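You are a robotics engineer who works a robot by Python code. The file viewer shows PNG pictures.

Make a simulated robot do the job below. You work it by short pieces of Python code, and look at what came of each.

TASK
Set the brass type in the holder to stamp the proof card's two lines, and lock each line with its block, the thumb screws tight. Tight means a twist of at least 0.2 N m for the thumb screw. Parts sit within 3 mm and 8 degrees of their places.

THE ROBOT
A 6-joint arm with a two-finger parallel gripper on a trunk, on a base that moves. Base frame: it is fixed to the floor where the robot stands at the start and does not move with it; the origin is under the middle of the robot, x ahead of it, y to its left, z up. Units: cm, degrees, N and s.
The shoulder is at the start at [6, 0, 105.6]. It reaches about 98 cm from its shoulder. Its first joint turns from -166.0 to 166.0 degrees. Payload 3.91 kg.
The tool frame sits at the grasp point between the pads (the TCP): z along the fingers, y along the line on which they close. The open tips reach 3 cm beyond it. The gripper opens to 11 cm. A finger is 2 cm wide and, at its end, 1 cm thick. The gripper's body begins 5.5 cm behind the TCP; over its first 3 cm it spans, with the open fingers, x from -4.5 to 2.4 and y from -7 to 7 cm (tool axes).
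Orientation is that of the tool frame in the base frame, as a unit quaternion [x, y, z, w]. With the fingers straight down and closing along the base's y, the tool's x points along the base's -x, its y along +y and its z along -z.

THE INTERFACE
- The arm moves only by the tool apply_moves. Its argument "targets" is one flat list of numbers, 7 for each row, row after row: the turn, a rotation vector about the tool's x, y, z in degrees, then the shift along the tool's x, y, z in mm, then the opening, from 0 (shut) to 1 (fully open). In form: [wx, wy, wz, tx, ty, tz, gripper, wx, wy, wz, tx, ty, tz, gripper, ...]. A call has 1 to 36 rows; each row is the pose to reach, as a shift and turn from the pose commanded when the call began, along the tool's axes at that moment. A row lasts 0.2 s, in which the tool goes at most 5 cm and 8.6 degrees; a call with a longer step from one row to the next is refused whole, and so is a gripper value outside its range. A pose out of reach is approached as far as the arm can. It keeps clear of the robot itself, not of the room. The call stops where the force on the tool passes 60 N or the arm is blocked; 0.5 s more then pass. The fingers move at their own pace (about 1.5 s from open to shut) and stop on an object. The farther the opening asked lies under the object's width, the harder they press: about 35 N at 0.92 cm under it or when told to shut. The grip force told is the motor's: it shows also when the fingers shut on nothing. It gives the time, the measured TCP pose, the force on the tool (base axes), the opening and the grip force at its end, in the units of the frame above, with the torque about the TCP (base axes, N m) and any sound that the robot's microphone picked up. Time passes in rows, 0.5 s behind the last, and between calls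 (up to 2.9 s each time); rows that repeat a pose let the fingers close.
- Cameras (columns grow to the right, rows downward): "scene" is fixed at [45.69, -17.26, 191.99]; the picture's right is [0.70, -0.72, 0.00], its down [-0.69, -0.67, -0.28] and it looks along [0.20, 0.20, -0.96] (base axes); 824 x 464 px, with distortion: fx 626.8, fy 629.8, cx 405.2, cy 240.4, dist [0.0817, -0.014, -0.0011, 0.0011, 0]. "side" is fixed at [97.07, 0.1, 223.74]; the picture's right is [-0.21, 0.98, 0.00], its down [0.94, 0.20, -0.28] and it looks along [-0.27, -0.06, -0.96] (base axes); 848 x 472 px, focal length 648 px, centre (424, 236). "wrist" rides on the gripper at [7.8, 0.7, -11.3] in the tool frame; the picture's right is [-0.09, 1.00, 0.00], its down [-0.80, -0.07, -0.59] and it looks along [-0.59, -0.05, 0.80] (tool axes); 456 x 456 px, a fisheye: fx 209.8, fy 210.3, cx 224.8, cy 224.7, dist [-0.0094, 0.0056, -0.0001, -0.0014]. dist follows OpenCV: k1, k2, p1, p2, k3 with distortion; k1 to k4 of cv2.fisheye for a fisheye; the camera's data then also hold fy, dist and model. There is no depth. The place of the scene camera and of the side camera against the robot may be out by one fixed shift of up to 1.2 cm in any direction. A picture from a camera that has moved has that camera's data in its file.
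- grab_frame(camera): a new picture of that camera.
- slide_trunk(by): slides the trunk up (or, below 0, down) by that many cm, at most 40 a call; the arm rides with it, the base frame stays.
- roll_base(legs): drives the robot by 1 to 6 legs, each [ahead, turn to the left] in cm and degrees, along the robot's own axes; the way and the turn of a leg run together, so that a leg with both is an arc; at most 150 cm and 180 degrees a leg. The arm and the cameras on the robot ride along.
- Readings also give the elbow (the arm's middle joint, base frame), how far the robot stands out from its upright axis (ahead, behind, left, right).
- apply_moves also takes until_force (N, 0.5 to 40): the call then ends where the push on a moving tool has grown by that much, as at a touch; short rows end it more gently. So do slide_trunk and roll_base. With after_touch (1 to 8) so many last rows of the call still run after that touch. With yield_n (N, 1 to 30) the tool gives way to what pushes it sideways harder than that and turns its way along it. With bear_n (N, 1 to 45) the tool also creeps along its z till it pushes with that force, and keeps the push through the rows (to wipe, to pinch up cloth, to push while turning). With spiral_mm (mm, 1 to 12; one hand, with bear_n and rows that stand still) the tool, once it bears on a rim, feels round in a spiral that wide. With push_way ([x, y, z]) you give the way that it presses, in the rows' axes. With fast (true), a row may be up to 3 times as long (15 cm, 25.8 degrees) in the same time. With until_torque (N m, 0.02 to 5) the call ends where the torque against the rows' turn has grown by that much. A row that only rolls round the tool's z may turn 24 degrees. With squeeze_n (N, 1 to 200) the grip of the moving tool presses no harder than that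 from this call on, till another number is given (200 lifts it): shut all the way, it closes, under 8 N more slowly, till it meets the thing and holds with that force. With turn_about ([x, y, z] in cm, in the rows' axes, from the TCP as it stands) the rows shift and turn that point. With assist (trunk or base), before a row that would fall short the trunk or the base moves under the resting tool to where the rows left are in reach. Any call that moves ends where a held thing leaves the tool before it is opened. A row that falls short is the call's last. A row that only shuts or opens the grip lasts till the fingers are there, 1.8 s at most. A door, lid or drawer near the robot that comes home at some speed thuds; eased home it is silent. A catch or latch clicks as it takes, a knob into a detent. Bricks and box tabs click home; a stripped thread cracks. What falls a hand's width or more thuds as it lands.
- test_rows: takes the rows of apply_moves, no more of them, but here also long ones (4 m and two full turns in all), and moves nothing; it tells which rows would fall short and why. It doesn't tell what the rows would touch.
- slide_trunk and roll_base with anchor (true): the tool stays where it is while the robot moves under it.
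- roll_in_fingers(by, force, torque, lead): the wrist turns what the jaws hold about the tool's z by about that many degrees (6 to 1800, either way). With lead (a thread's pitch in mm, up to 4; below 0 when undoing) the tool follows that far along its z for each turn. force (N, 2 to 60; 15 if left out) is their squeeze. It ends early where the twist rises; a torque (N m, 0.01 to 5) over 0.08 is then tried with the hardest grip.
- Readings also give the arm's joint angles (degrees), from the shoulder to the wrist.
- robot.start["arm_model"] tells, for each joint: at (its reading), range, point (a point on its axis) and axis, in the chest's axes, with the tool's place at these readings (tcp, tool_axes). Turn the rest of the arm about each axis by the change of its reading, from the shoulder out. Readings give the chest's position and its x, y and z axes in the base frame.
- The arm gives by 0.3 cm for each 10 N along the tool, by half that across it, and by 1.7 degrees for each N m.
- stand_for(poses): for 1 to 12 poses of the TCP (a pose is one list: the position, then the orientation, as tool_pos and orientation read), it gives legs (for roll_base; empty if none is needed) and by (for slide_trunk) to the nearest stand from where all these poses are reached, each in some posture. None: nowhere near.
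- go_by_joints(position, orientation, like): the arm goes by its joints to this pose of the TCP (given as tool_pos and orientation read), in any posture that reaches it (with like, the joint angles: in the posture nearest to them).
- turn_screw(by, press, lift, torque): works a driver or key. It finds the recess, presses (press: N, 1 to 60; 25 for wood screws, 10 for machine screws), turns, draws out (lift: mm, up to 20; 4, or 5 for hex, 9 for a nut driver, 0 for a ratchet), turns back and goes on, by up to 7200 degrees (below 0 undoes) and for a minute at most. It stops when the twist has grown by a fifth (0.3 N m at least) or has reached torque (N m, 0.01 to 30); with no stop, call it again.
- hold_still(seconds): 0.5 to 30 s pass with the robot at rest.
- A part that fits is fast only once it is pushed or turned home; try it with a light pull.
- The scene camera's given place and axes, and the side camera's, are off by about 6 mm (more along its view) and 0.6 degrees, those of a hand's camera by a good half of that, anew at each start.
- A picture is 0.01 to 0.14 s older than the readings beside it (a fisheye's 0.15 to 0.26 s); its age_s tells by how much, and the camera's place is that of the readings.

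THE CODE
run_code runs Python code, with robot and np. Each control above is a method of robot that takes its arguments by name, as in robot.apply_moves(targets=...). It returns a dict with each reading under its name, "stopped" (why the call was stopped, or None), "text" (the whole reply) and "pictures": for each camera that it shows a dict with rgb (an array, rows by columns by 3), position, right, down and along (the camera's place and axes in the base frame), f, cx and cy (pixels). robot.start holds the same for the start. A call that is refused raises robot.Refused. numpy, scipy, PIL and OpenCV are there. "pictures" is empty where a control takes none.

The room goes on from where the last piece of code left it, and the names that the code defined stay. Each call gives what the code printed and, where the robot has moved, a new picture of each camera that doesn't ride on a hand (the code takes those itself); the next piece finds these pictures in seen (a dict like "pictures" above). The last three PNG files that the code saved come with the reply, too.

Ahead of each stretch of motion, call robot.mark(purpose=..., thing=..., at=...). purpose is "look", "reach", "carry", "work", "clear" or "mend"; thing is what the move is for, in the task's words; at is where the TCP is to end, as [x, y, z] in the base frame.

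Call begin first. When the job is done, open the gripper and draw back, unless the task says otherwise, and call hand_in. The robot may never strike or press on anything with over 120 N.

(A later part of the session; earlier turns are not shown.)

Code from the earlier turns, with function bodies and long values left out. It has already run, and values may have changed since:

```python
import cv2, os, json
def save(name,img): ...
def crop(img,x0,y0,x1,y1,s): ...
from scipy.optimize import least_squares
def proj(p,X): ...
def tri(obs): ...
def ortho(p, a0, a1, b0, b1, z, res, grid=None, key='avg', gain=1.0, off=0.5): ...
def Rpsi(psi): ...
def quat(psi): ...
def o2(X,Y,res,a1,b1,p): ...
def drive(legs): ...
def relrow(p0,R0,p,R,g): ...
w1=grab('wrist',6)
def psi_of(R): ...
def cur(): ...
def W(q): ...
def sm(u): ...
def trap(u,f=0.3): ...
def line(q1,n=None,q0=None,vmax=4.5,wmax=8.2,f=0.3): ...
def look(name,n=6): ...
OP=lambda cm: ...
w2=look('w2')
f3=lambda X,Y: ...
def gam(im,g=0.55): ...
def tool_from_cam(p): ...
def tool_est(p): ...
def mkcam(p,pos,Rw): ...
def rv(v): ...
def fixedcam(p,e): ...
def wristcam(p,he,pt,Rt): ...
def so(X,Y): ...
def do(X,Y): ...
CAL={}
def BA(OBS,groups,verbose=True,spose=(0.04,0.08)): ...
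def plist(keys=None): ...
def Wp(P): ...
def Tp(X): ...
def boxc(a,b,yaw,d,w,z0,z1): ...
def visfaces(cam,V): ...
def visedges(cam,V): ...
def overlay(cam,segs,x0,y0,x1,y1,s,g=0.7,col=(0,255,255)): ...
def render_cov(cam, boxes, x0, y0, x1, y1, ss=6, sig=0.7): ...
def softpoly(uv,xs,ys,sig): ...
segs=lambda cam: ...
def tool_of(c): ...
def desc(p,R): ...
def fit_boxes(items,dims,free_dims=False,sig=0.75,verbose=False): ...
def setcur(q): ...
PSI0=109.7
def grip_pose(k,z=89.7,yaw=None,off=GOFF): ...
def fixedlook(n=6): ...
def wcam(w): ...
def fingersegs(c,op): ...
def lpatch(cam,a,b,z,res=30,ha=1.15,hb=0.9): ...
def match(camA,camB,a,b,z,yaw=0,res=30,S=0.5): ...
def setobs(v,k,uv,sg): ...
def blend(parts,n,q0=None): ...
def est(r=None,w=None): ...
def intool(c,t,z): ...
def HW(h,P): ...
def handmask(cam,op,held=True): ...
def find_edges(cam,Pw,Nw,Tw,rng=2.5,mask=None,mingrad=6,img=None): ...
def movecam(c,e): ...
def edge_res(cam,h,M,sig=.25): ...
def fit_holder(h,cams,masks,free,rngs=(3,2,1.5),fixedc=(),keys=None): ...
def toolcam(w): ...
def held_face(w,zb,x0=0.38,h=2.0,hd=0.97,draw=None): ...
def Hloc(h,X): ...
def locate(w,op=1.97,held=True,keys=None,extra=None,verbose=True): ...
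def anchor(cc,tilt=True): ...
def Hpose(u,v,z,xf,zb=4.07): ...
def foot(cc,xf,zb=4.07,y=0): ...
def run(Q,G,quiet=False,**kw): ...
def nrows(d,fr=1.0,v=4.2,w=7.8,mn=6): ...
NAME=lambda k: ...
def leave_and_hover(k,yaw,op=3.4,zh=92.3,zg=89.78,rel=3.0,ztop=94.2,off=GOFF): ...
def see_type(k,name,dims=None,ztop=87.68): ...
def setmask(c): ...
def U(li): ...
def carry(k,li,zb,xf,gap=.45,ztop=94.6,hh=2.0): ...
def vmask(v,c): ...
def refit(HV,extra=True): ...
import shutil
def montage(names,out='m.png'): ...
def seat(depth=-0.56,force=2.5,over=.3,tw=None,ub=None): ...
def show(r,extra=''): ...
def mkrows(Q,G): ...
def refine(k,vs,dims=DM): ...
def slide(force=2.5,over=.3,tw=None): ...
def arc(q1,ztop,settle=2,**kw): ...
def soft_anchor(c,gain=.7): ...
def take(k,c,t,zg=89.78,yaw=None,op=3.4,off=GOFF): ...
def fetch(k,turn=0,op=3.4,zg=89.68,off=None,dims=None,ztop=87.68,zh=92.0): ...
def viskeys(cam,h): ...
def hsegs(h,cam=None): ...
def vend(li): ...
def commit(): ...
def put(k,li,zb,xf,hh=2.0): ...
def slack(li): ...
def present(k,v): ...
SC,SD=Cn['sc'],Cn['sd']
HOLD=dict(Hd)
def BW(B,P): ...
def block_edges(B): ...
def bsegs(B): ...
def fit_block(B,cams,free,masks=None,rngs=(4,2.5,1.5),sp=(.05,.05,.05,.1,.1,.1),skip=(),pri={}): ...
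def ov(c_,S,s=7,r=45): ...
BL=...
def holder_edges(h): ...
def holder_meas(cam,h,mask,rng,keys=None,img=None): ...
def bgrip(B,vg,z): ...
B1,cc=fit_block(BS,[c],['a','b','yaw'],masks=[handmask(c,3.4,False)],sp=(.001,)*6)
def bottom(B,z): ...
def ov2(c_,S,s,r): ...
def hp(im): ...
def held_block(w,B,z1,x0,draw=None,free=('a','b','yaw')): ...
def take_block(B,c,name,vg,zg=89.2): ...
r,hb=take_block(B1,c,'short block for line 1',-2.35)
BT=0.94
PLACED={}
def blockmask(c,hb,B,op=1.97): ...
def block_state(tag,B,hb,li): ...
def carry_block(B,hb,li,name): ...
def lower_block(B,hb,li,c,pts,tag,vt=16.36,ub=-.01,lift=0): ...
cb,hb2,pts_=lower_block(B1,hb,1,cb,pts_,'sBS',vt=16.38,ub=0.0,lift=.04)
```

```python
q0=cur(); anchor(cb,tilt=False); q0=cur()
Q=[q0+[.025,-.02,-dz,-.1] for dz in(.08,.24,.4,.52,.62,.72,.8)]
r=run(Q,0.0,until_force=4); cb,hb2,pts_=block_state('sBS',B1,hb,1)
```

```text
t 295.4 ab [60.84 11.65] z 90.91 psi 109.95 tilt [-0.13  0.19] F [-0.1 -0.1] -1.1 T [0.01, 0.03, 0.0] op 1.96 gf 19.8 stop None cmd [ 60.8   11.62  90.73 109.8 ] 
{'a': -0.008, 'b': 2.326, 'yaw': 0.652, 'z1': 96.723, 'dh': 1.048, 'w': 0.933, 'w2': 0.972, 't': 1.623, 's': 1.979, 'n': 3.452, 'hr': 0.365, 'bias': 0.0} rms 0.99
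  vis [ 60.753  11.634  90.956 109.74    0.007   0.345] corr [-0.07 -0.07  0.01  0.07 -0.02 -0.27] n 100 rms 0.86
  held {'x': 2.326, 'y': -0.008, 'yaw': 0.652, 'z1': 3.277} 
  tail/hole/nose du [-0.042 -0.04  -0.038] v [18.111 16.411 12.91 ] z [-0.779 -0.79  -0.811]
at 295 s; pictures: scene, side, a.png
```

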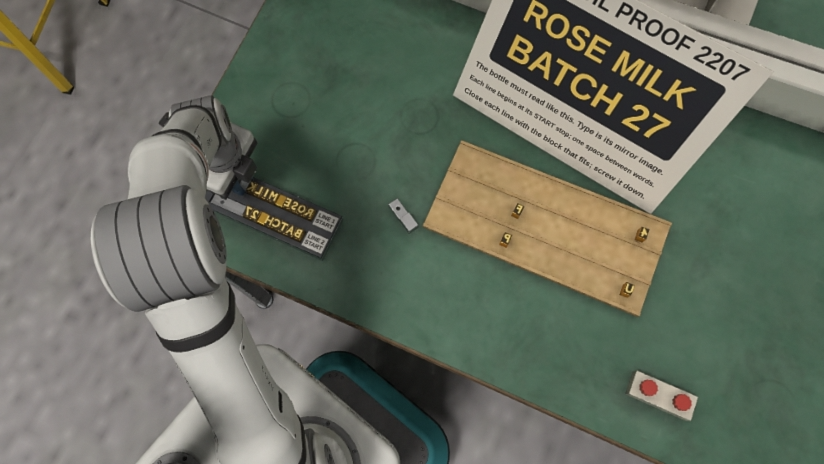

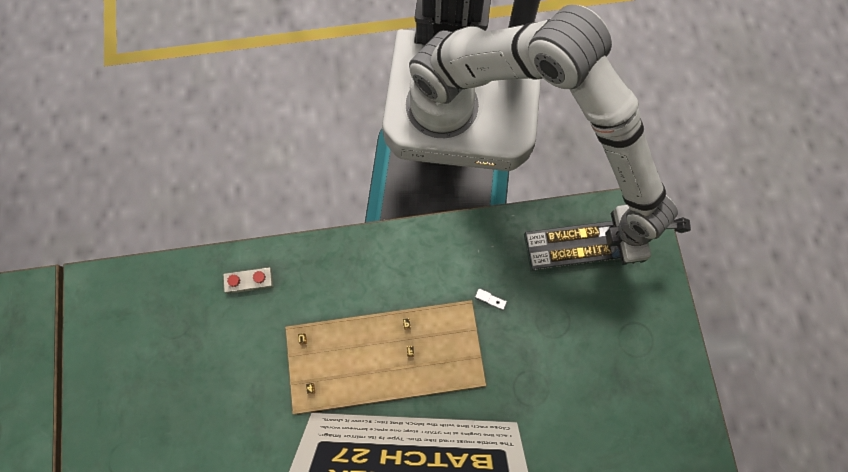

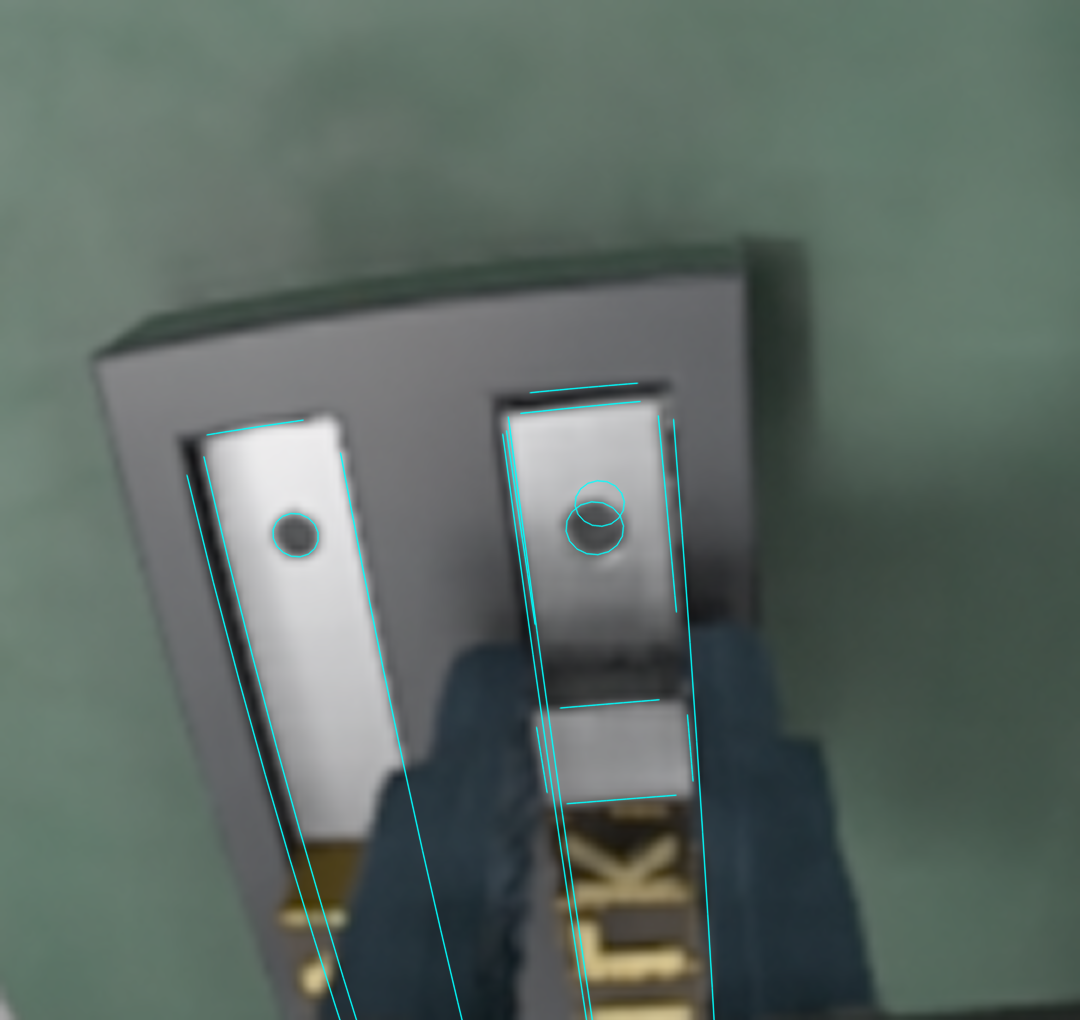

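```python
PLACED[1]=dict(v=16.41,du=-.04)
anchor(cb,tilt=False)
g=bgrip(BL,-3.0,89.2); h=g.copy(); h[2]=91.3
robot.mark(purpose='reach',thing='long block for line 2',at=W(g).tolist())
q0=cur(); Q=arc(h,94.0); run(np.vstack([q0,Q]),OP(3.0))
w=look('hBL'); c=wcam(w)
B2,cc=fit_block(BL,[c],['a','b','yaw'],masks=[handmask(c,3.0,False)],sp=(.001,)*6)
save('h.png',overlay(c,bsegs(B2),150,100,300,250,6))
assert abs(B2['a']-BL['a'])<.4 and abs(B2['b']-BL['b'])<.4
def take_block(B,c,name,vg,zg=89.2,op=3.0):
    g=bgrip(B,vg,zg); soft_anchor(c)
    robot.mark(purpose='reach',thing=name,at=W(g).tolist())
    d=g-cur(); Q=blend([([d[0],d[1],0,d[3]],0,.6),([0,0,d[2],0],0,1)],4)
    r=run(np.vstack([Q,g,g]),[OP(op)]*5+[0.0],squeeze_n=7)
    w=look('g'+name); z1=.7*tool_est(w)[0][2]+.3*(zg+.02)-B['z1']
    hb=held_block(w,B,z1,-vg,'g.png'); print(hb); return r,hb
r,hb=take_block(B2,c,'long block for line 2',-3.0)
assert 1.85<r['opening']<2.08 and abs(hb['x']-3)<.3 and abs(hb['y'])<.08
hb.update(y=-.008,yaw=0.0)
cb,hb2,pts_=carry_block(B2,hb,2,'long block for line 2')
```

```text
t 299.6 ab [ 67.46 -17.55] z 91.38 psi 78.97 tilt [0. 0.] F [0.5 0.5] -0.1 T [0.0, 0.0, 0.0] op 3.03 gf 0.2 stop None cmd [ 67.33 -17.57  91.3   78.87] 
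{'a': 68.843, 'b': -14.986, 'yaw': -30.678, 'z1': 85.922, 'dh': 1.048, 'w': 0.933, 'w2': 0.972, 't': 1.623, 's': 1.979, 'n': 4.828, 'hr': 0.365, 'bias': 0.0} rms 1.03
t 302.7 ab [ 67.38 -17.64] z 89.17 psi 78.97 tilt [-0.15  0.07] F [ 0.5 -0.2] 0.5 T [0.03, 0.0, 0.0] op 2.01 gf 6.7 stop None cmd [ 67.31 -17.57  89.2   79.02] {'mean force': [-0.12, -0.21, 0.03]}
{'a': 0.014, 'b': 3.088, 'yaw': 0.486, 'z1': 96.727, 'dh': 1.048, 'w': 0.933, 'w2': 0.972, 't': 1.623, 's': 1.979, 'n': 4.828, 'hr': 0.365, 'bias': 0.0} rms 1.62
{'x': 3.087549163029361, 'y': 0.014440913070233973, 'yaw': 0.4863599861397531, 'z1': 3.2734803640574768}
t 306.4 ab [56.67 11.15] z 92.3 psi 109.54 tilt [0.12 0.23] F [0.1 0.4] -0.8 T [-0.02, 0.01, -0.03] op 1.98 gf 20.1 stop None cmd [ 56.57  11.19  92.18 109.7 ] 
{'a': 0.001, 'b': 3.092, 'yaw': -0.091, 'z1': 96.727, 'dh': 1.048, 'w': 0.933, 'w2': 0.972, 't': 1.623, 's': 1.979, 'n': 4.828, 'hr': 0.365, 'bias': 0.0} rms 0.75
  vis [ 56.566  11.03   92.254 109.467   0.077   0.187] corr [-0.07 -0.1  -0.03 -0.05  0.   -0.04] n 51 rms 0.71
  held {'x': 3.092, 'y': 0.001, 'yaw': -0.091, 'z1': 3.273} 
  tail/hole/nose du [ 0.013  0.006 -0.013] v [18.262 16.562 11.684] z [0.514 0.508 0.492]
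at 306 s; pictures: scene, side, h.png, g.png, a.png
```

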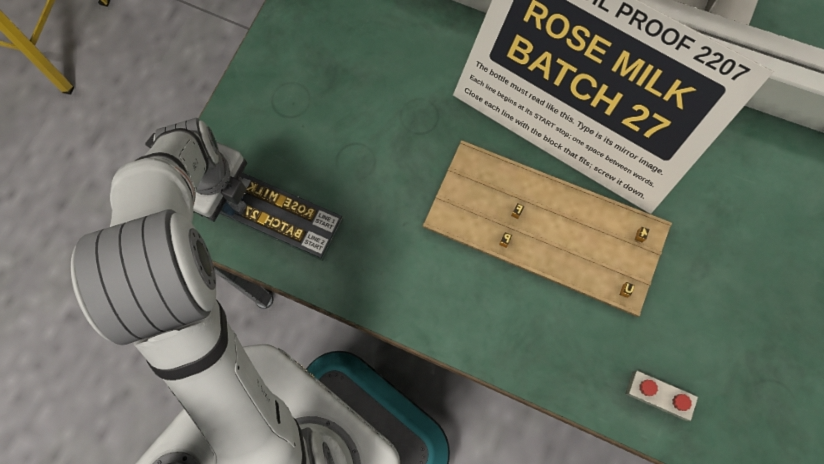

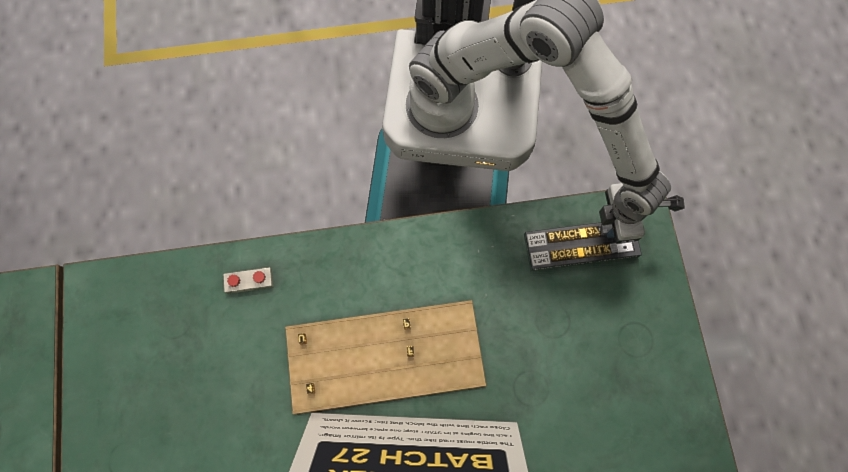

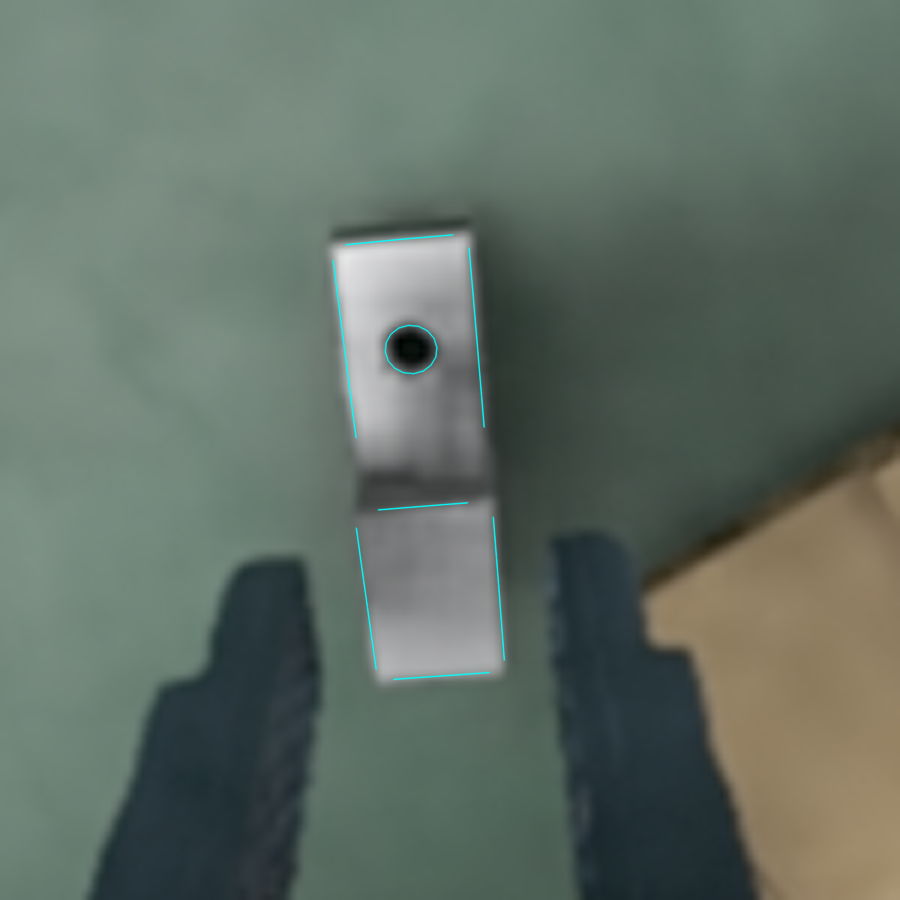

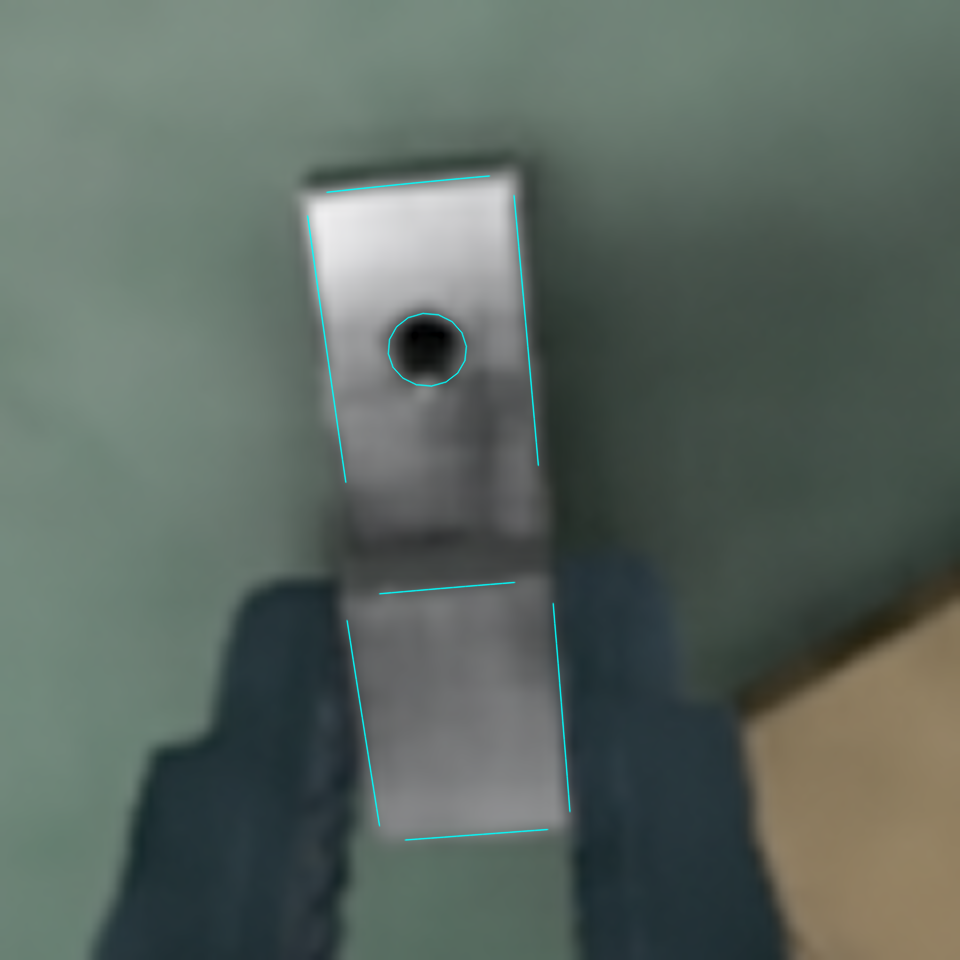

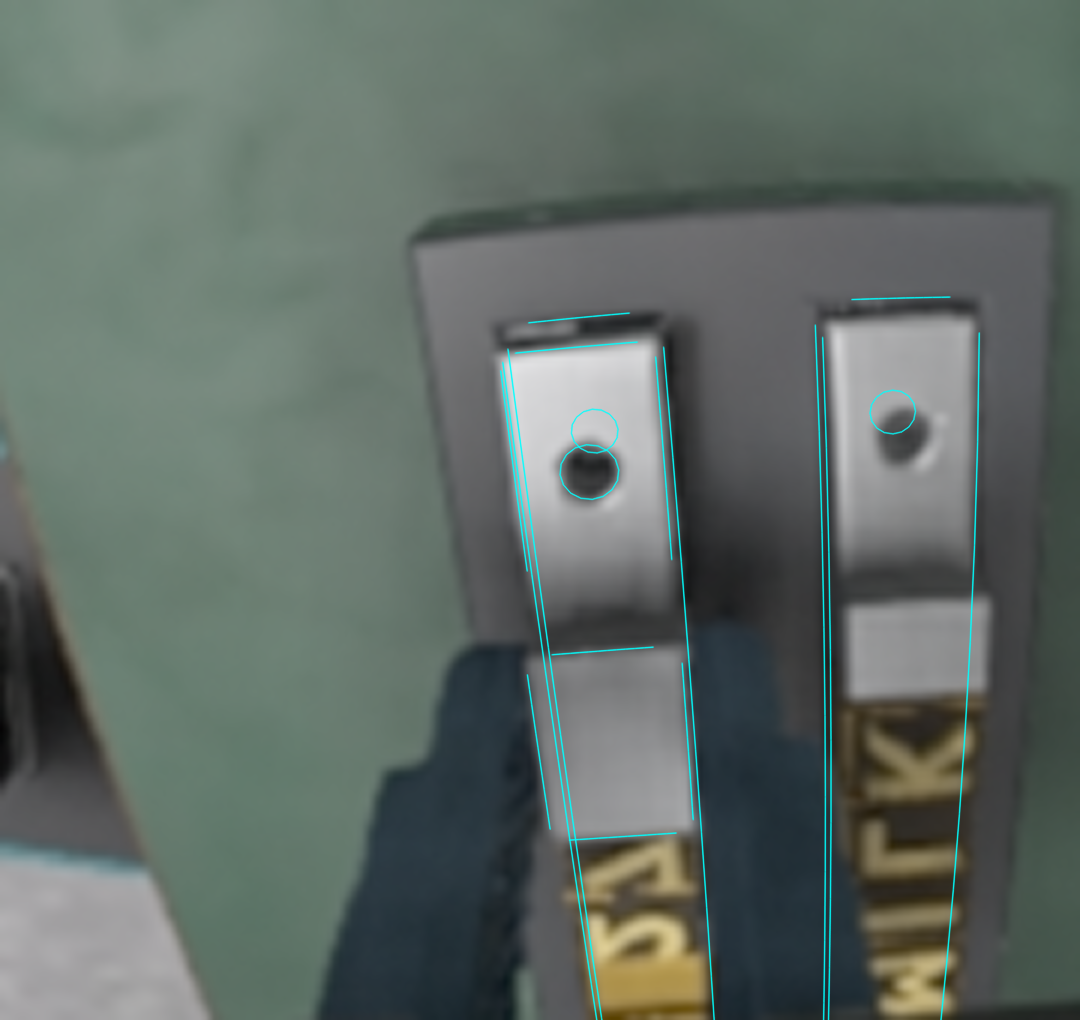

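```python
anchor(cb,tilt=False); q0=cur(); d=np.array([-.04,16.37-pts_[1,1],.13-pts_[1,2],PSI0+HOLD['yaw']-q0[3]])
run([q0+d*[.7,.7,.3,1],q0+d*[1,1,.8,1],q0+d,q0+d],0.0,until_force=3)
cb,hb2,pts_=block_state('qBL',B2,hb,2); shutil.copy('a.png','g.png')
def lower_block(B,hb,li,c,pts,tag,vt=16.38,ub=-.015,lift=0):
    anchor(c,tilt=False); q0=cur(); du=U(li)+ub-pts[:,0].mean(); dv=vt-pts[1,1]; dps=PSI0+HOLD['yaw']-q0[3]-hb['yaw']; z=pts[:,2].mean()
    if abs(dv)<.04: dv=0
    if abs(dps)<.25: dps=0
    Q=[q0+[du,dv,lift,dps]]+[q0+[du,dv,zz-z,dps] for zz in np.r_[np.arange(z-.12,-.65,-.19),-.72,-.82,-.92,-1.0]]
    r=run(Q,0.0,until_force=3.5)
    return block_state(tag,B,hb,li)
cb,hb2,pts_=lower_block(B2,hb,2,cb,pts_,'sBL')
```

```text
t 307.4 ab [56.46 10.95] z 91.74 psi 110.11 tilt [0.28 0.2 ] F [-0.4 -0.7] -0.1 T [-0.02, 0.01, 0.0] op 1.98 gf 20.6 stop None cmd [ 56.53  10.84  91.88 109.7 ] 
{'a': -0.001, 'b': 3.086, 'yaw': -0.146, 'z1': 96.727, 'dh': 1.048, 'w': 0.933, 'w2': 0.972, 't': 1.623, 's': 1.979, 'n': 4.828, 'hr': 0.365, 'bias': 0.0} rms 0.74
  vis [ 56.455  10.861  91.802 110.095   0.173   0.182] corr [-0.   -0.09  0.02 -0.04 -0.01 -0.02] n 50 rms 0.78
  held {'x': 3.086, 'y': -0.001, 'yaw': -0.146, 'z1': 3.273} 
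  tail/hole/nose du [-0.143 -0.131 -0.097] v [18.087 16.387 11.509] z [0.062 0.056 0.041]
t 309.7 ab [56.63 10.84] z 91.09 psi 109.63 tilt [0.09 0.07] F [-1.3 -0.8] 0.1 T [-0.06, 0.04, -0.02] op 1.98 gf 20.4 stop stopped in row 9: the force on the tool changed by as much as was aske cmd [ 56.63  10.84  91.09 109.63] 
{'a': -0.01, 'b': 3.087, 'yaw': -0.006, 'z1': 96.727, 'dh': 1.048, 'w': 0.933, 'w2': 0.972, 't': 1.623, 's': 1.979, 'n': 4.828, 'hr': 0.365, 'bias': 0.0} rms 0.90
  vis [ 56.587  10.844  91.082 109.553   0.057   0.104] corr [ 0.   -0.04 -0.04 -0.02 -0.   -0.1 ] n 48 rms 0.60
  held {'x': 3.087, 'y': -0.01, 'yaw': -0.006, 'z1': 3.273} 
  tail/hole/nose du [0.026 0.022 0.01 ] v [18.065 16.365 11.488] z [-0.665 -0.668 -0.677]
at 310 s; pictures: scene, side, g.png, a.png
```

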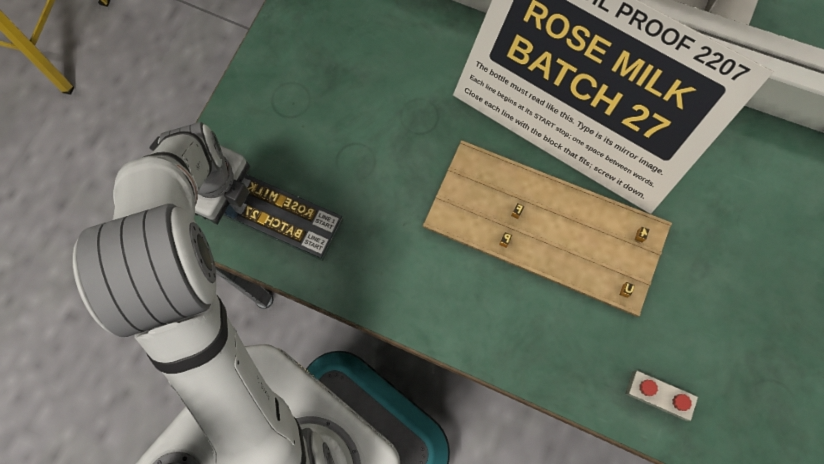

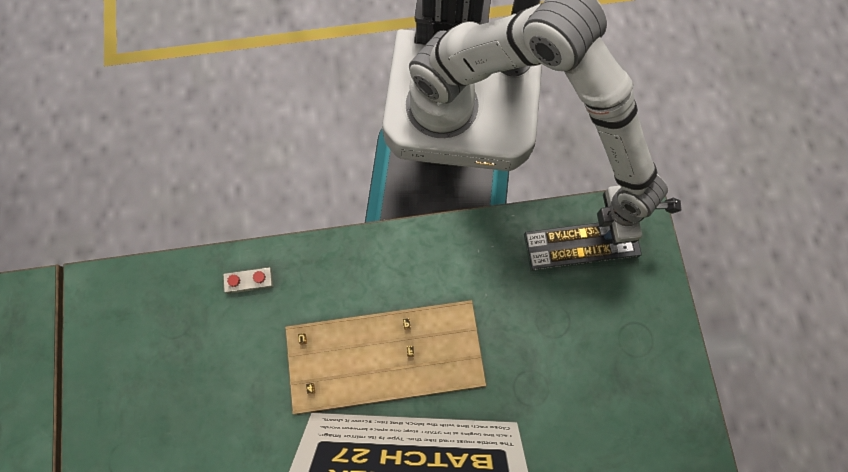

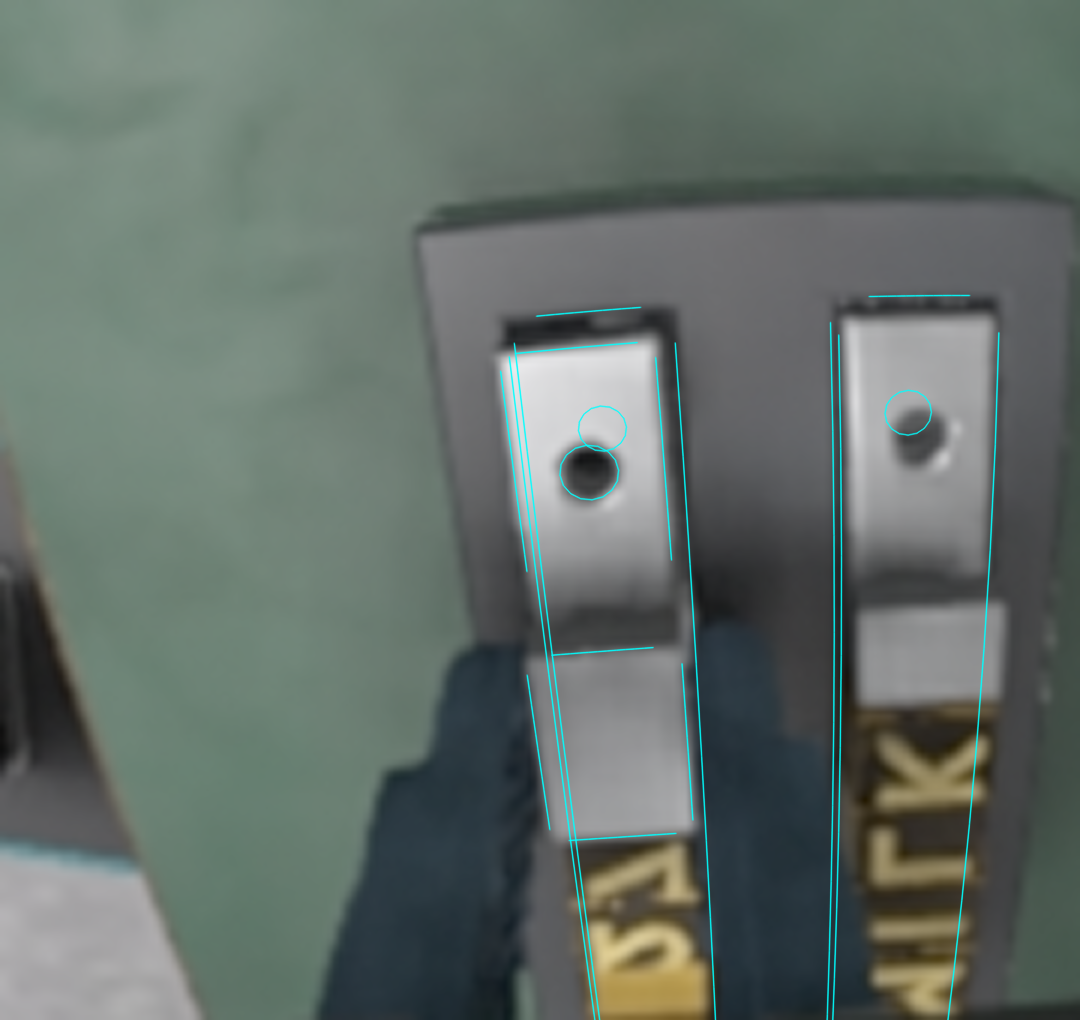

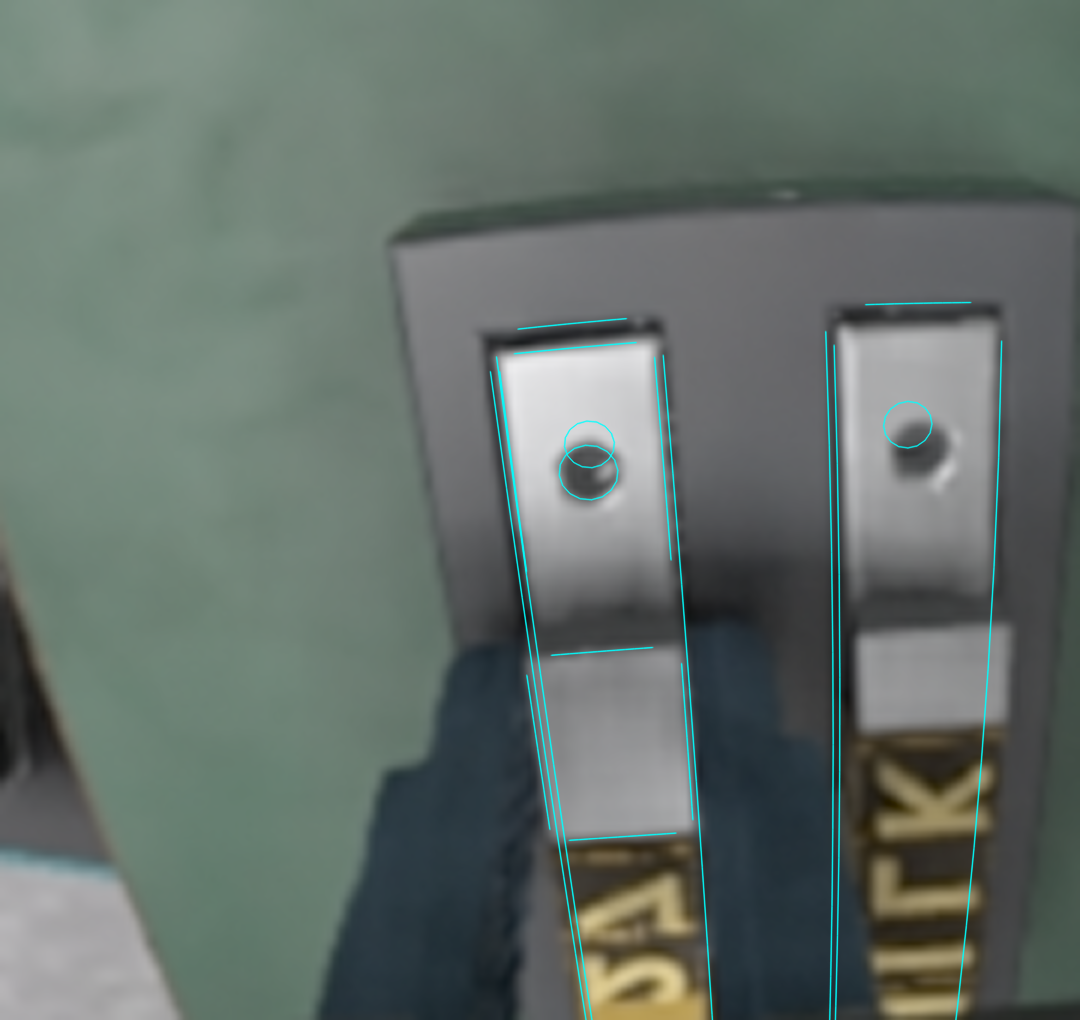

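```python
PLACED[2]=dict(v=16.365,du=.02)
anchor(cb,tilt=False)
sA=Tp(CAL['X']['scrA'])[0]; sB=Tp(CAL['X']['scrB'])[0]; print(sA,sB)
h=np.array([sA[0],sA[1],93.0,PSI0])
robot.mark(purpose='reach',thing='thumb screw for line 1',at=W([sA[0],sA[1],90.4]).tolist())
q0=cur(); Q=arc(h,95.0); Q[:,0]+=2.0*np.sin(np.pi*np.clip((q0[1]-Q[:,1])/(q0[1]-h[1]),0,1))**2
G=np.r_[[OP(3.0)]*5,[OP(4.4)]*(len(Q)-4)]; Q=np.vstack([q0,Q]); print(len(Q),robot.test_rows(targets=mkrows(Q,G))['text'])
run(Q,G); w=look('hSA',10); c=wcam(w)
save('a.png',gam(crop(w['avg'],160,130,290,262,9),.7))
save('b.png',np.hstack([gam(crop(w1['avg'],190,200,250,245,12),.7),gam(crop(w2['avg'],150,185,195,245,9),.7)]))
```

```text
[ 57.27146022 -64.78433966  88.09833893] [ 57.34944978 -70.1918682   88.09875423]
33 every row is in reach
t 316.6 ab [ 57.4  -64.79] z 92.75 psi 109.63 tilt [0.19 0.13] F [-0.4 -0.6] -0.2 T [-0.04, 0.0, -0.01] op 4.34 gf 0.0 stop None cmd [ 57.27 -64.78  93.   109.7 ]
at 317 s; pictures: scene, side, a.png, b.png
```

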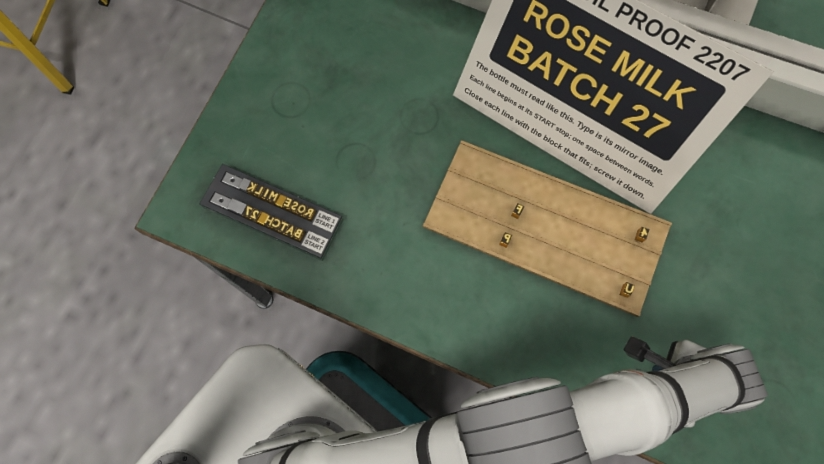

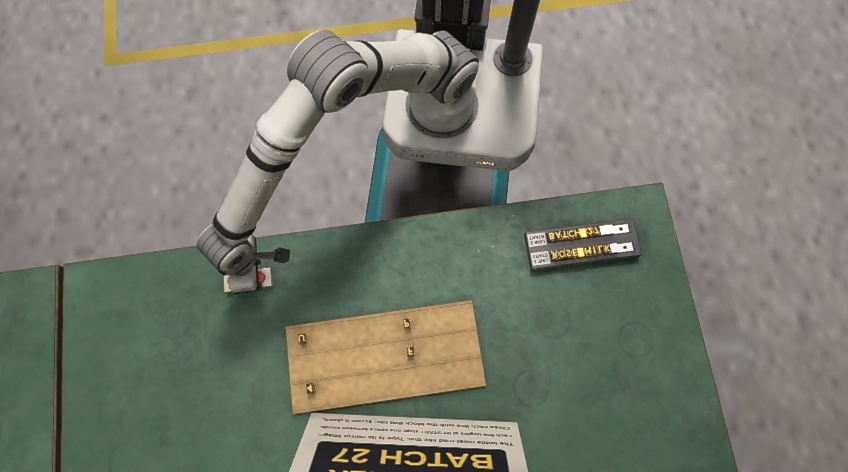

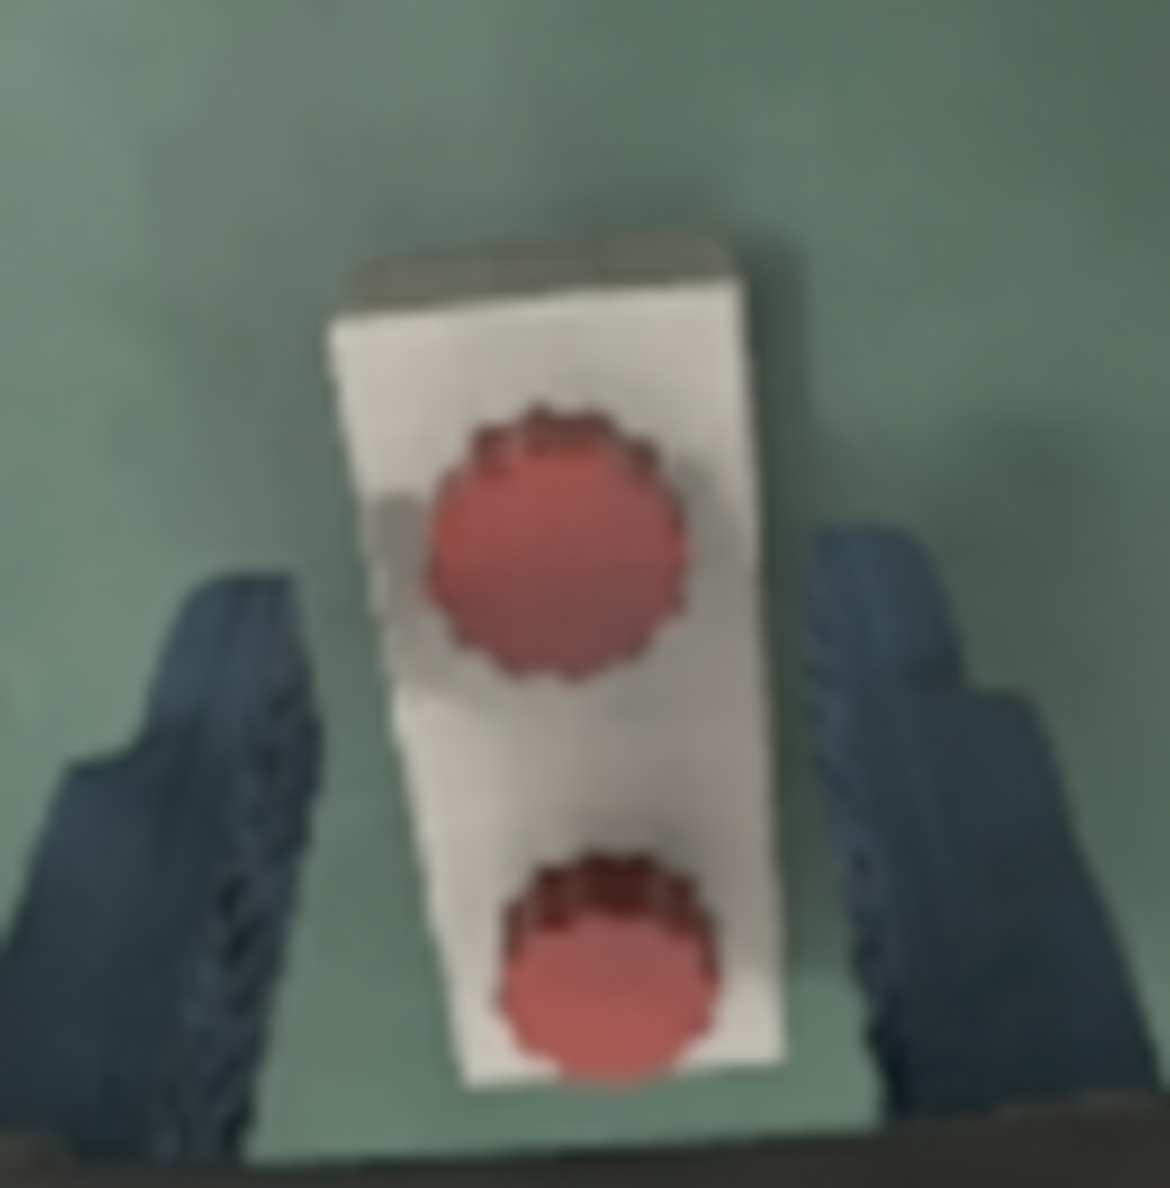

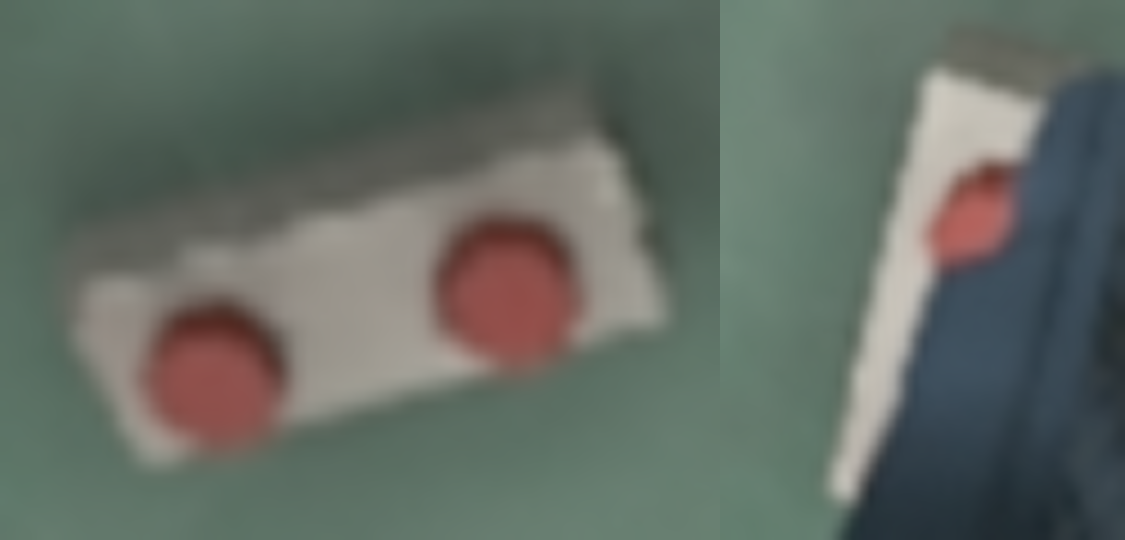

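```python
def redtop(cam): I=cam['avg']; return I[...,0]-I[...,1]
def circ(a,b,z,r,n=36):
    an=np.arange(n)*2*np.pi/n; N=np.c_[np.cos(an),np.sin(an),0*an]; P=np.array([a,b,z])+r*N; return Wp(P),Wp(P-N)-Wp(P)
def csegs(a,b,z,r):
    P,_=circ(a,b,z,r); return [(P[i],P[(i+1)%len(P)]) for i in range(len(P))]
def fit_heads(H0,z,r,cams,masks,rngs=(3,2,1.5),sp=(.05,.05,.05,.1,.1,.1),fixz=False):
    H0=np.array(H0,float); es=np.zeros((len(cams),6)); nh=H0.size; z0,r0=z,r
    for rng in rngs:
        Ms=[]
        for c_,e,m in zip(cams,es,masks):
            cc=movecam(c_,e); row=[]
            for a,b in H0:
                P,N=circ(a,b,z,r); row.append(find_edges(cc,P,N,np.cross(N,[0,0,1.]),rng,m,4,redtop(c_)))
            Ms.append(row)
        def res(x):
            ee=x[nh+2:].reshape(-1,6); out=[(ee/np.array(sp)).ravel(),[(x[nh]-z0)/(1e-3 if fixz else 5)]]
            for c_,e,row in zip(cams,ee,Ms):
                cc=movecam(c_,e)
                for (a,b),(uv,n,ok) in zip(x[:nh].reshape(-1,2),row): out.append((((proj(cc,circ(a,b,x[nh],x[nh+1])[0])-uv)*n).sum(1)/.6)[ok])
            return np.concatenate(out)
        s=least_squares(res,np.r_[H0.ravel(),z,r,es.ravel()],loss='soft_l1'); H0=s.x[:nh].reshape(-1,2); z,r=s.x[nh:nh+2]; es=s.x[nh+2:].reshape(-1,6)
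    return H0,z,r,[movecam(c_,e) for c_,e in zip(cams,es)]
cw1=wcam(w1)
HS,zs_,rs_,cm3=fit_heads([sA[:2],sB[:2]],88.1,1.25,[c,cw1,SC,SD],[handmask(c,4.34,False),None,None,None]); print(HS,zs_,rs_)
cor={'FL':[(c,(160+742/9,130+280/9)),(SC,(615+22.2,355+15.5)),(SD,(210+738/12,255+368/12)),(cw1,(190+668/12,200+325/12))],
     'NL':[(c,(160+330/9,130+320/9)),(SC,(615+14.3,355+38.5)),(SD,(210+722/12,255+148/12)),(cw1,(190+595/12,200+132/12))],
     'NR':[(c,(160+465/9,130+1086/9)),(SC,(615+75.8,355+65.8)),(SD,(210+160/12,255+228/12)),(cw1,(190+78/12,200+280/12))],
     'FR':[(c,(160+787/9,130+1057/9)),(SC,(615+83.2,355+42.3)),(SD,(210+175/12,255+446/12))]}
for k,o in cor.items():
    X,e=tri(o); print(k,Tp(X)[0].round(2),np.round(e,2))
S=[]
for a,b in HS: S+=csegs(a,b,zs_,rs_)+csegs(a,b,zs_-1.0,rs_)[0:18]
save('a.png',overlay(cm3[0],S,180,150,270,255,11))
```

```text
[[ 57.26213375 -64.84882342]
 [ 57.3282724  -70.29246281]] 88.23123452428057 1.2333430966261099
FL [ 59.3  -62.58  86.96] [0.14 0.05 0.11 0.29]
NL [ 55.23 -62.67  86.72] [0.09 0.12 0.15 0.27]
NR [ 55.33 -72.61  86.79] [0.14 0.09 0.03 0.18]
FR [ 59.4  -72.51  86.94] [0.06 0.03 0.03]
at 317 s; pictures: a.png
```

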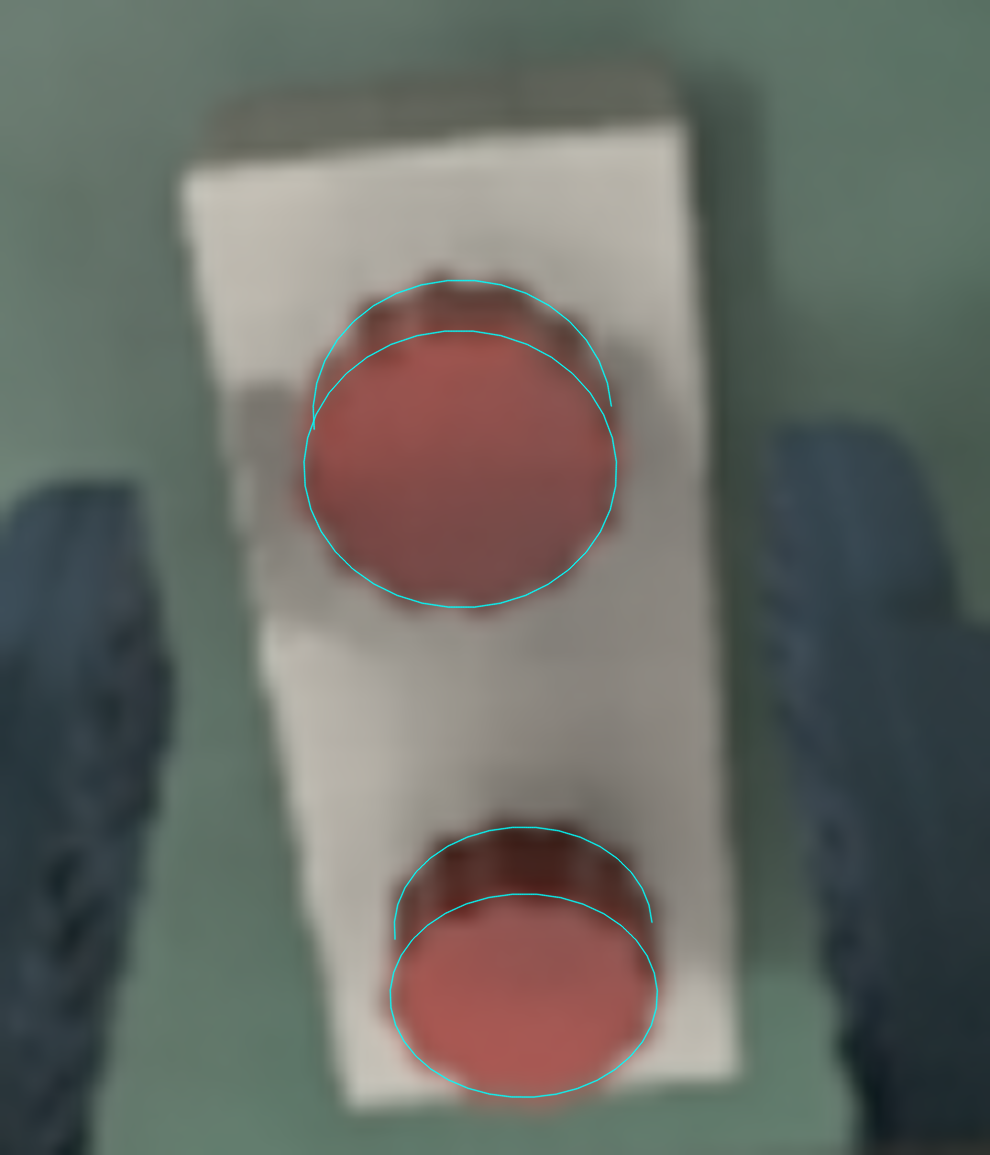

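```python
ZH=88.2
def held_head(w,zt,x0=0,draw=None,op=2.5):
    c_=wristcam(w,CAL['he'],W([0,0,100.]),Rpsi(PSI0)); c_['cx']+=CAL['pp'][0];c_['cy']+=CAL['pp'][1]
    m=handmask(c_,op+.25,False) if op>3 else None
    Hh,z,r,_=fit_heads([[0,x0]],100-zt,1.24,[c_],[m],sp=(.0005,)*6,fixz=True)
    if draw: save(draw,overlay(c_,csegs(*Hh[0],z,r)+csegs(*Hh[0],z-1.1,r)[:18],175,150,275,250,10))
    return dict(x=round(float(Hh[0,1]),3),y=round(float(Hh[0,0]),3),r=round(float(r),3))
def take_screw(c,name,ab,zg=90.38):
    Hh,_,r_,_=fit_heads([ab],ZH,1.24,[c],[handmask(c,4.34,False)],sp=(.0005,)*6,fixz=True); print(Hh,r_)
    assert np.abs(Hh[0]-ab).max()<.4
    g=np.array([*Hh[0],zg,PSI0]); soft_anchor(c)
    robot.mark(purpose='reach',thing=name,at=W(g).tolist())
    d=g-cur(); Q=blend([([d[0],d[1],0,d[3]],0,.6),([0,0,d[2],0],0,1)],5)
    r=run(np.vstack([Q,g,g]),[OP(4.4)]*2+[OP(3.8)]*4+[0.0],squeeze_n=7)
    w=look('g'+name); zt=.7*tool_est(w)[0][2]+.3*zg-ZH
    hh=held_head(w,zt,0,'a.png'); hh['zt']=zt; print(hh); return r,hh
r,hh=take_screw(c,'thumb screw for line 1',HS[0])
```

```text
[[ 57.31022625 -64.77801566]] 1.2544367750545569
t 318.9 ab [ 57.34 -64.72] z 90.44 psi 109.63 tilt [ 0.16 -0.03] F [-1.4  0.3] 0.2 T [0.04, 0.06, 0.01] op 2.52 gf 7.4 stop None cmd [ 57.31 -64.78  90.38 109.7 ] {'mean force': [-0.22, -0.21, -0.07]}
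{'x': -0.206, 'y': -0.012, 'r': 1.281, 'zt': np.float64(2.149634599572366)}
at 319 s; pictures: scene, side, a.png
```

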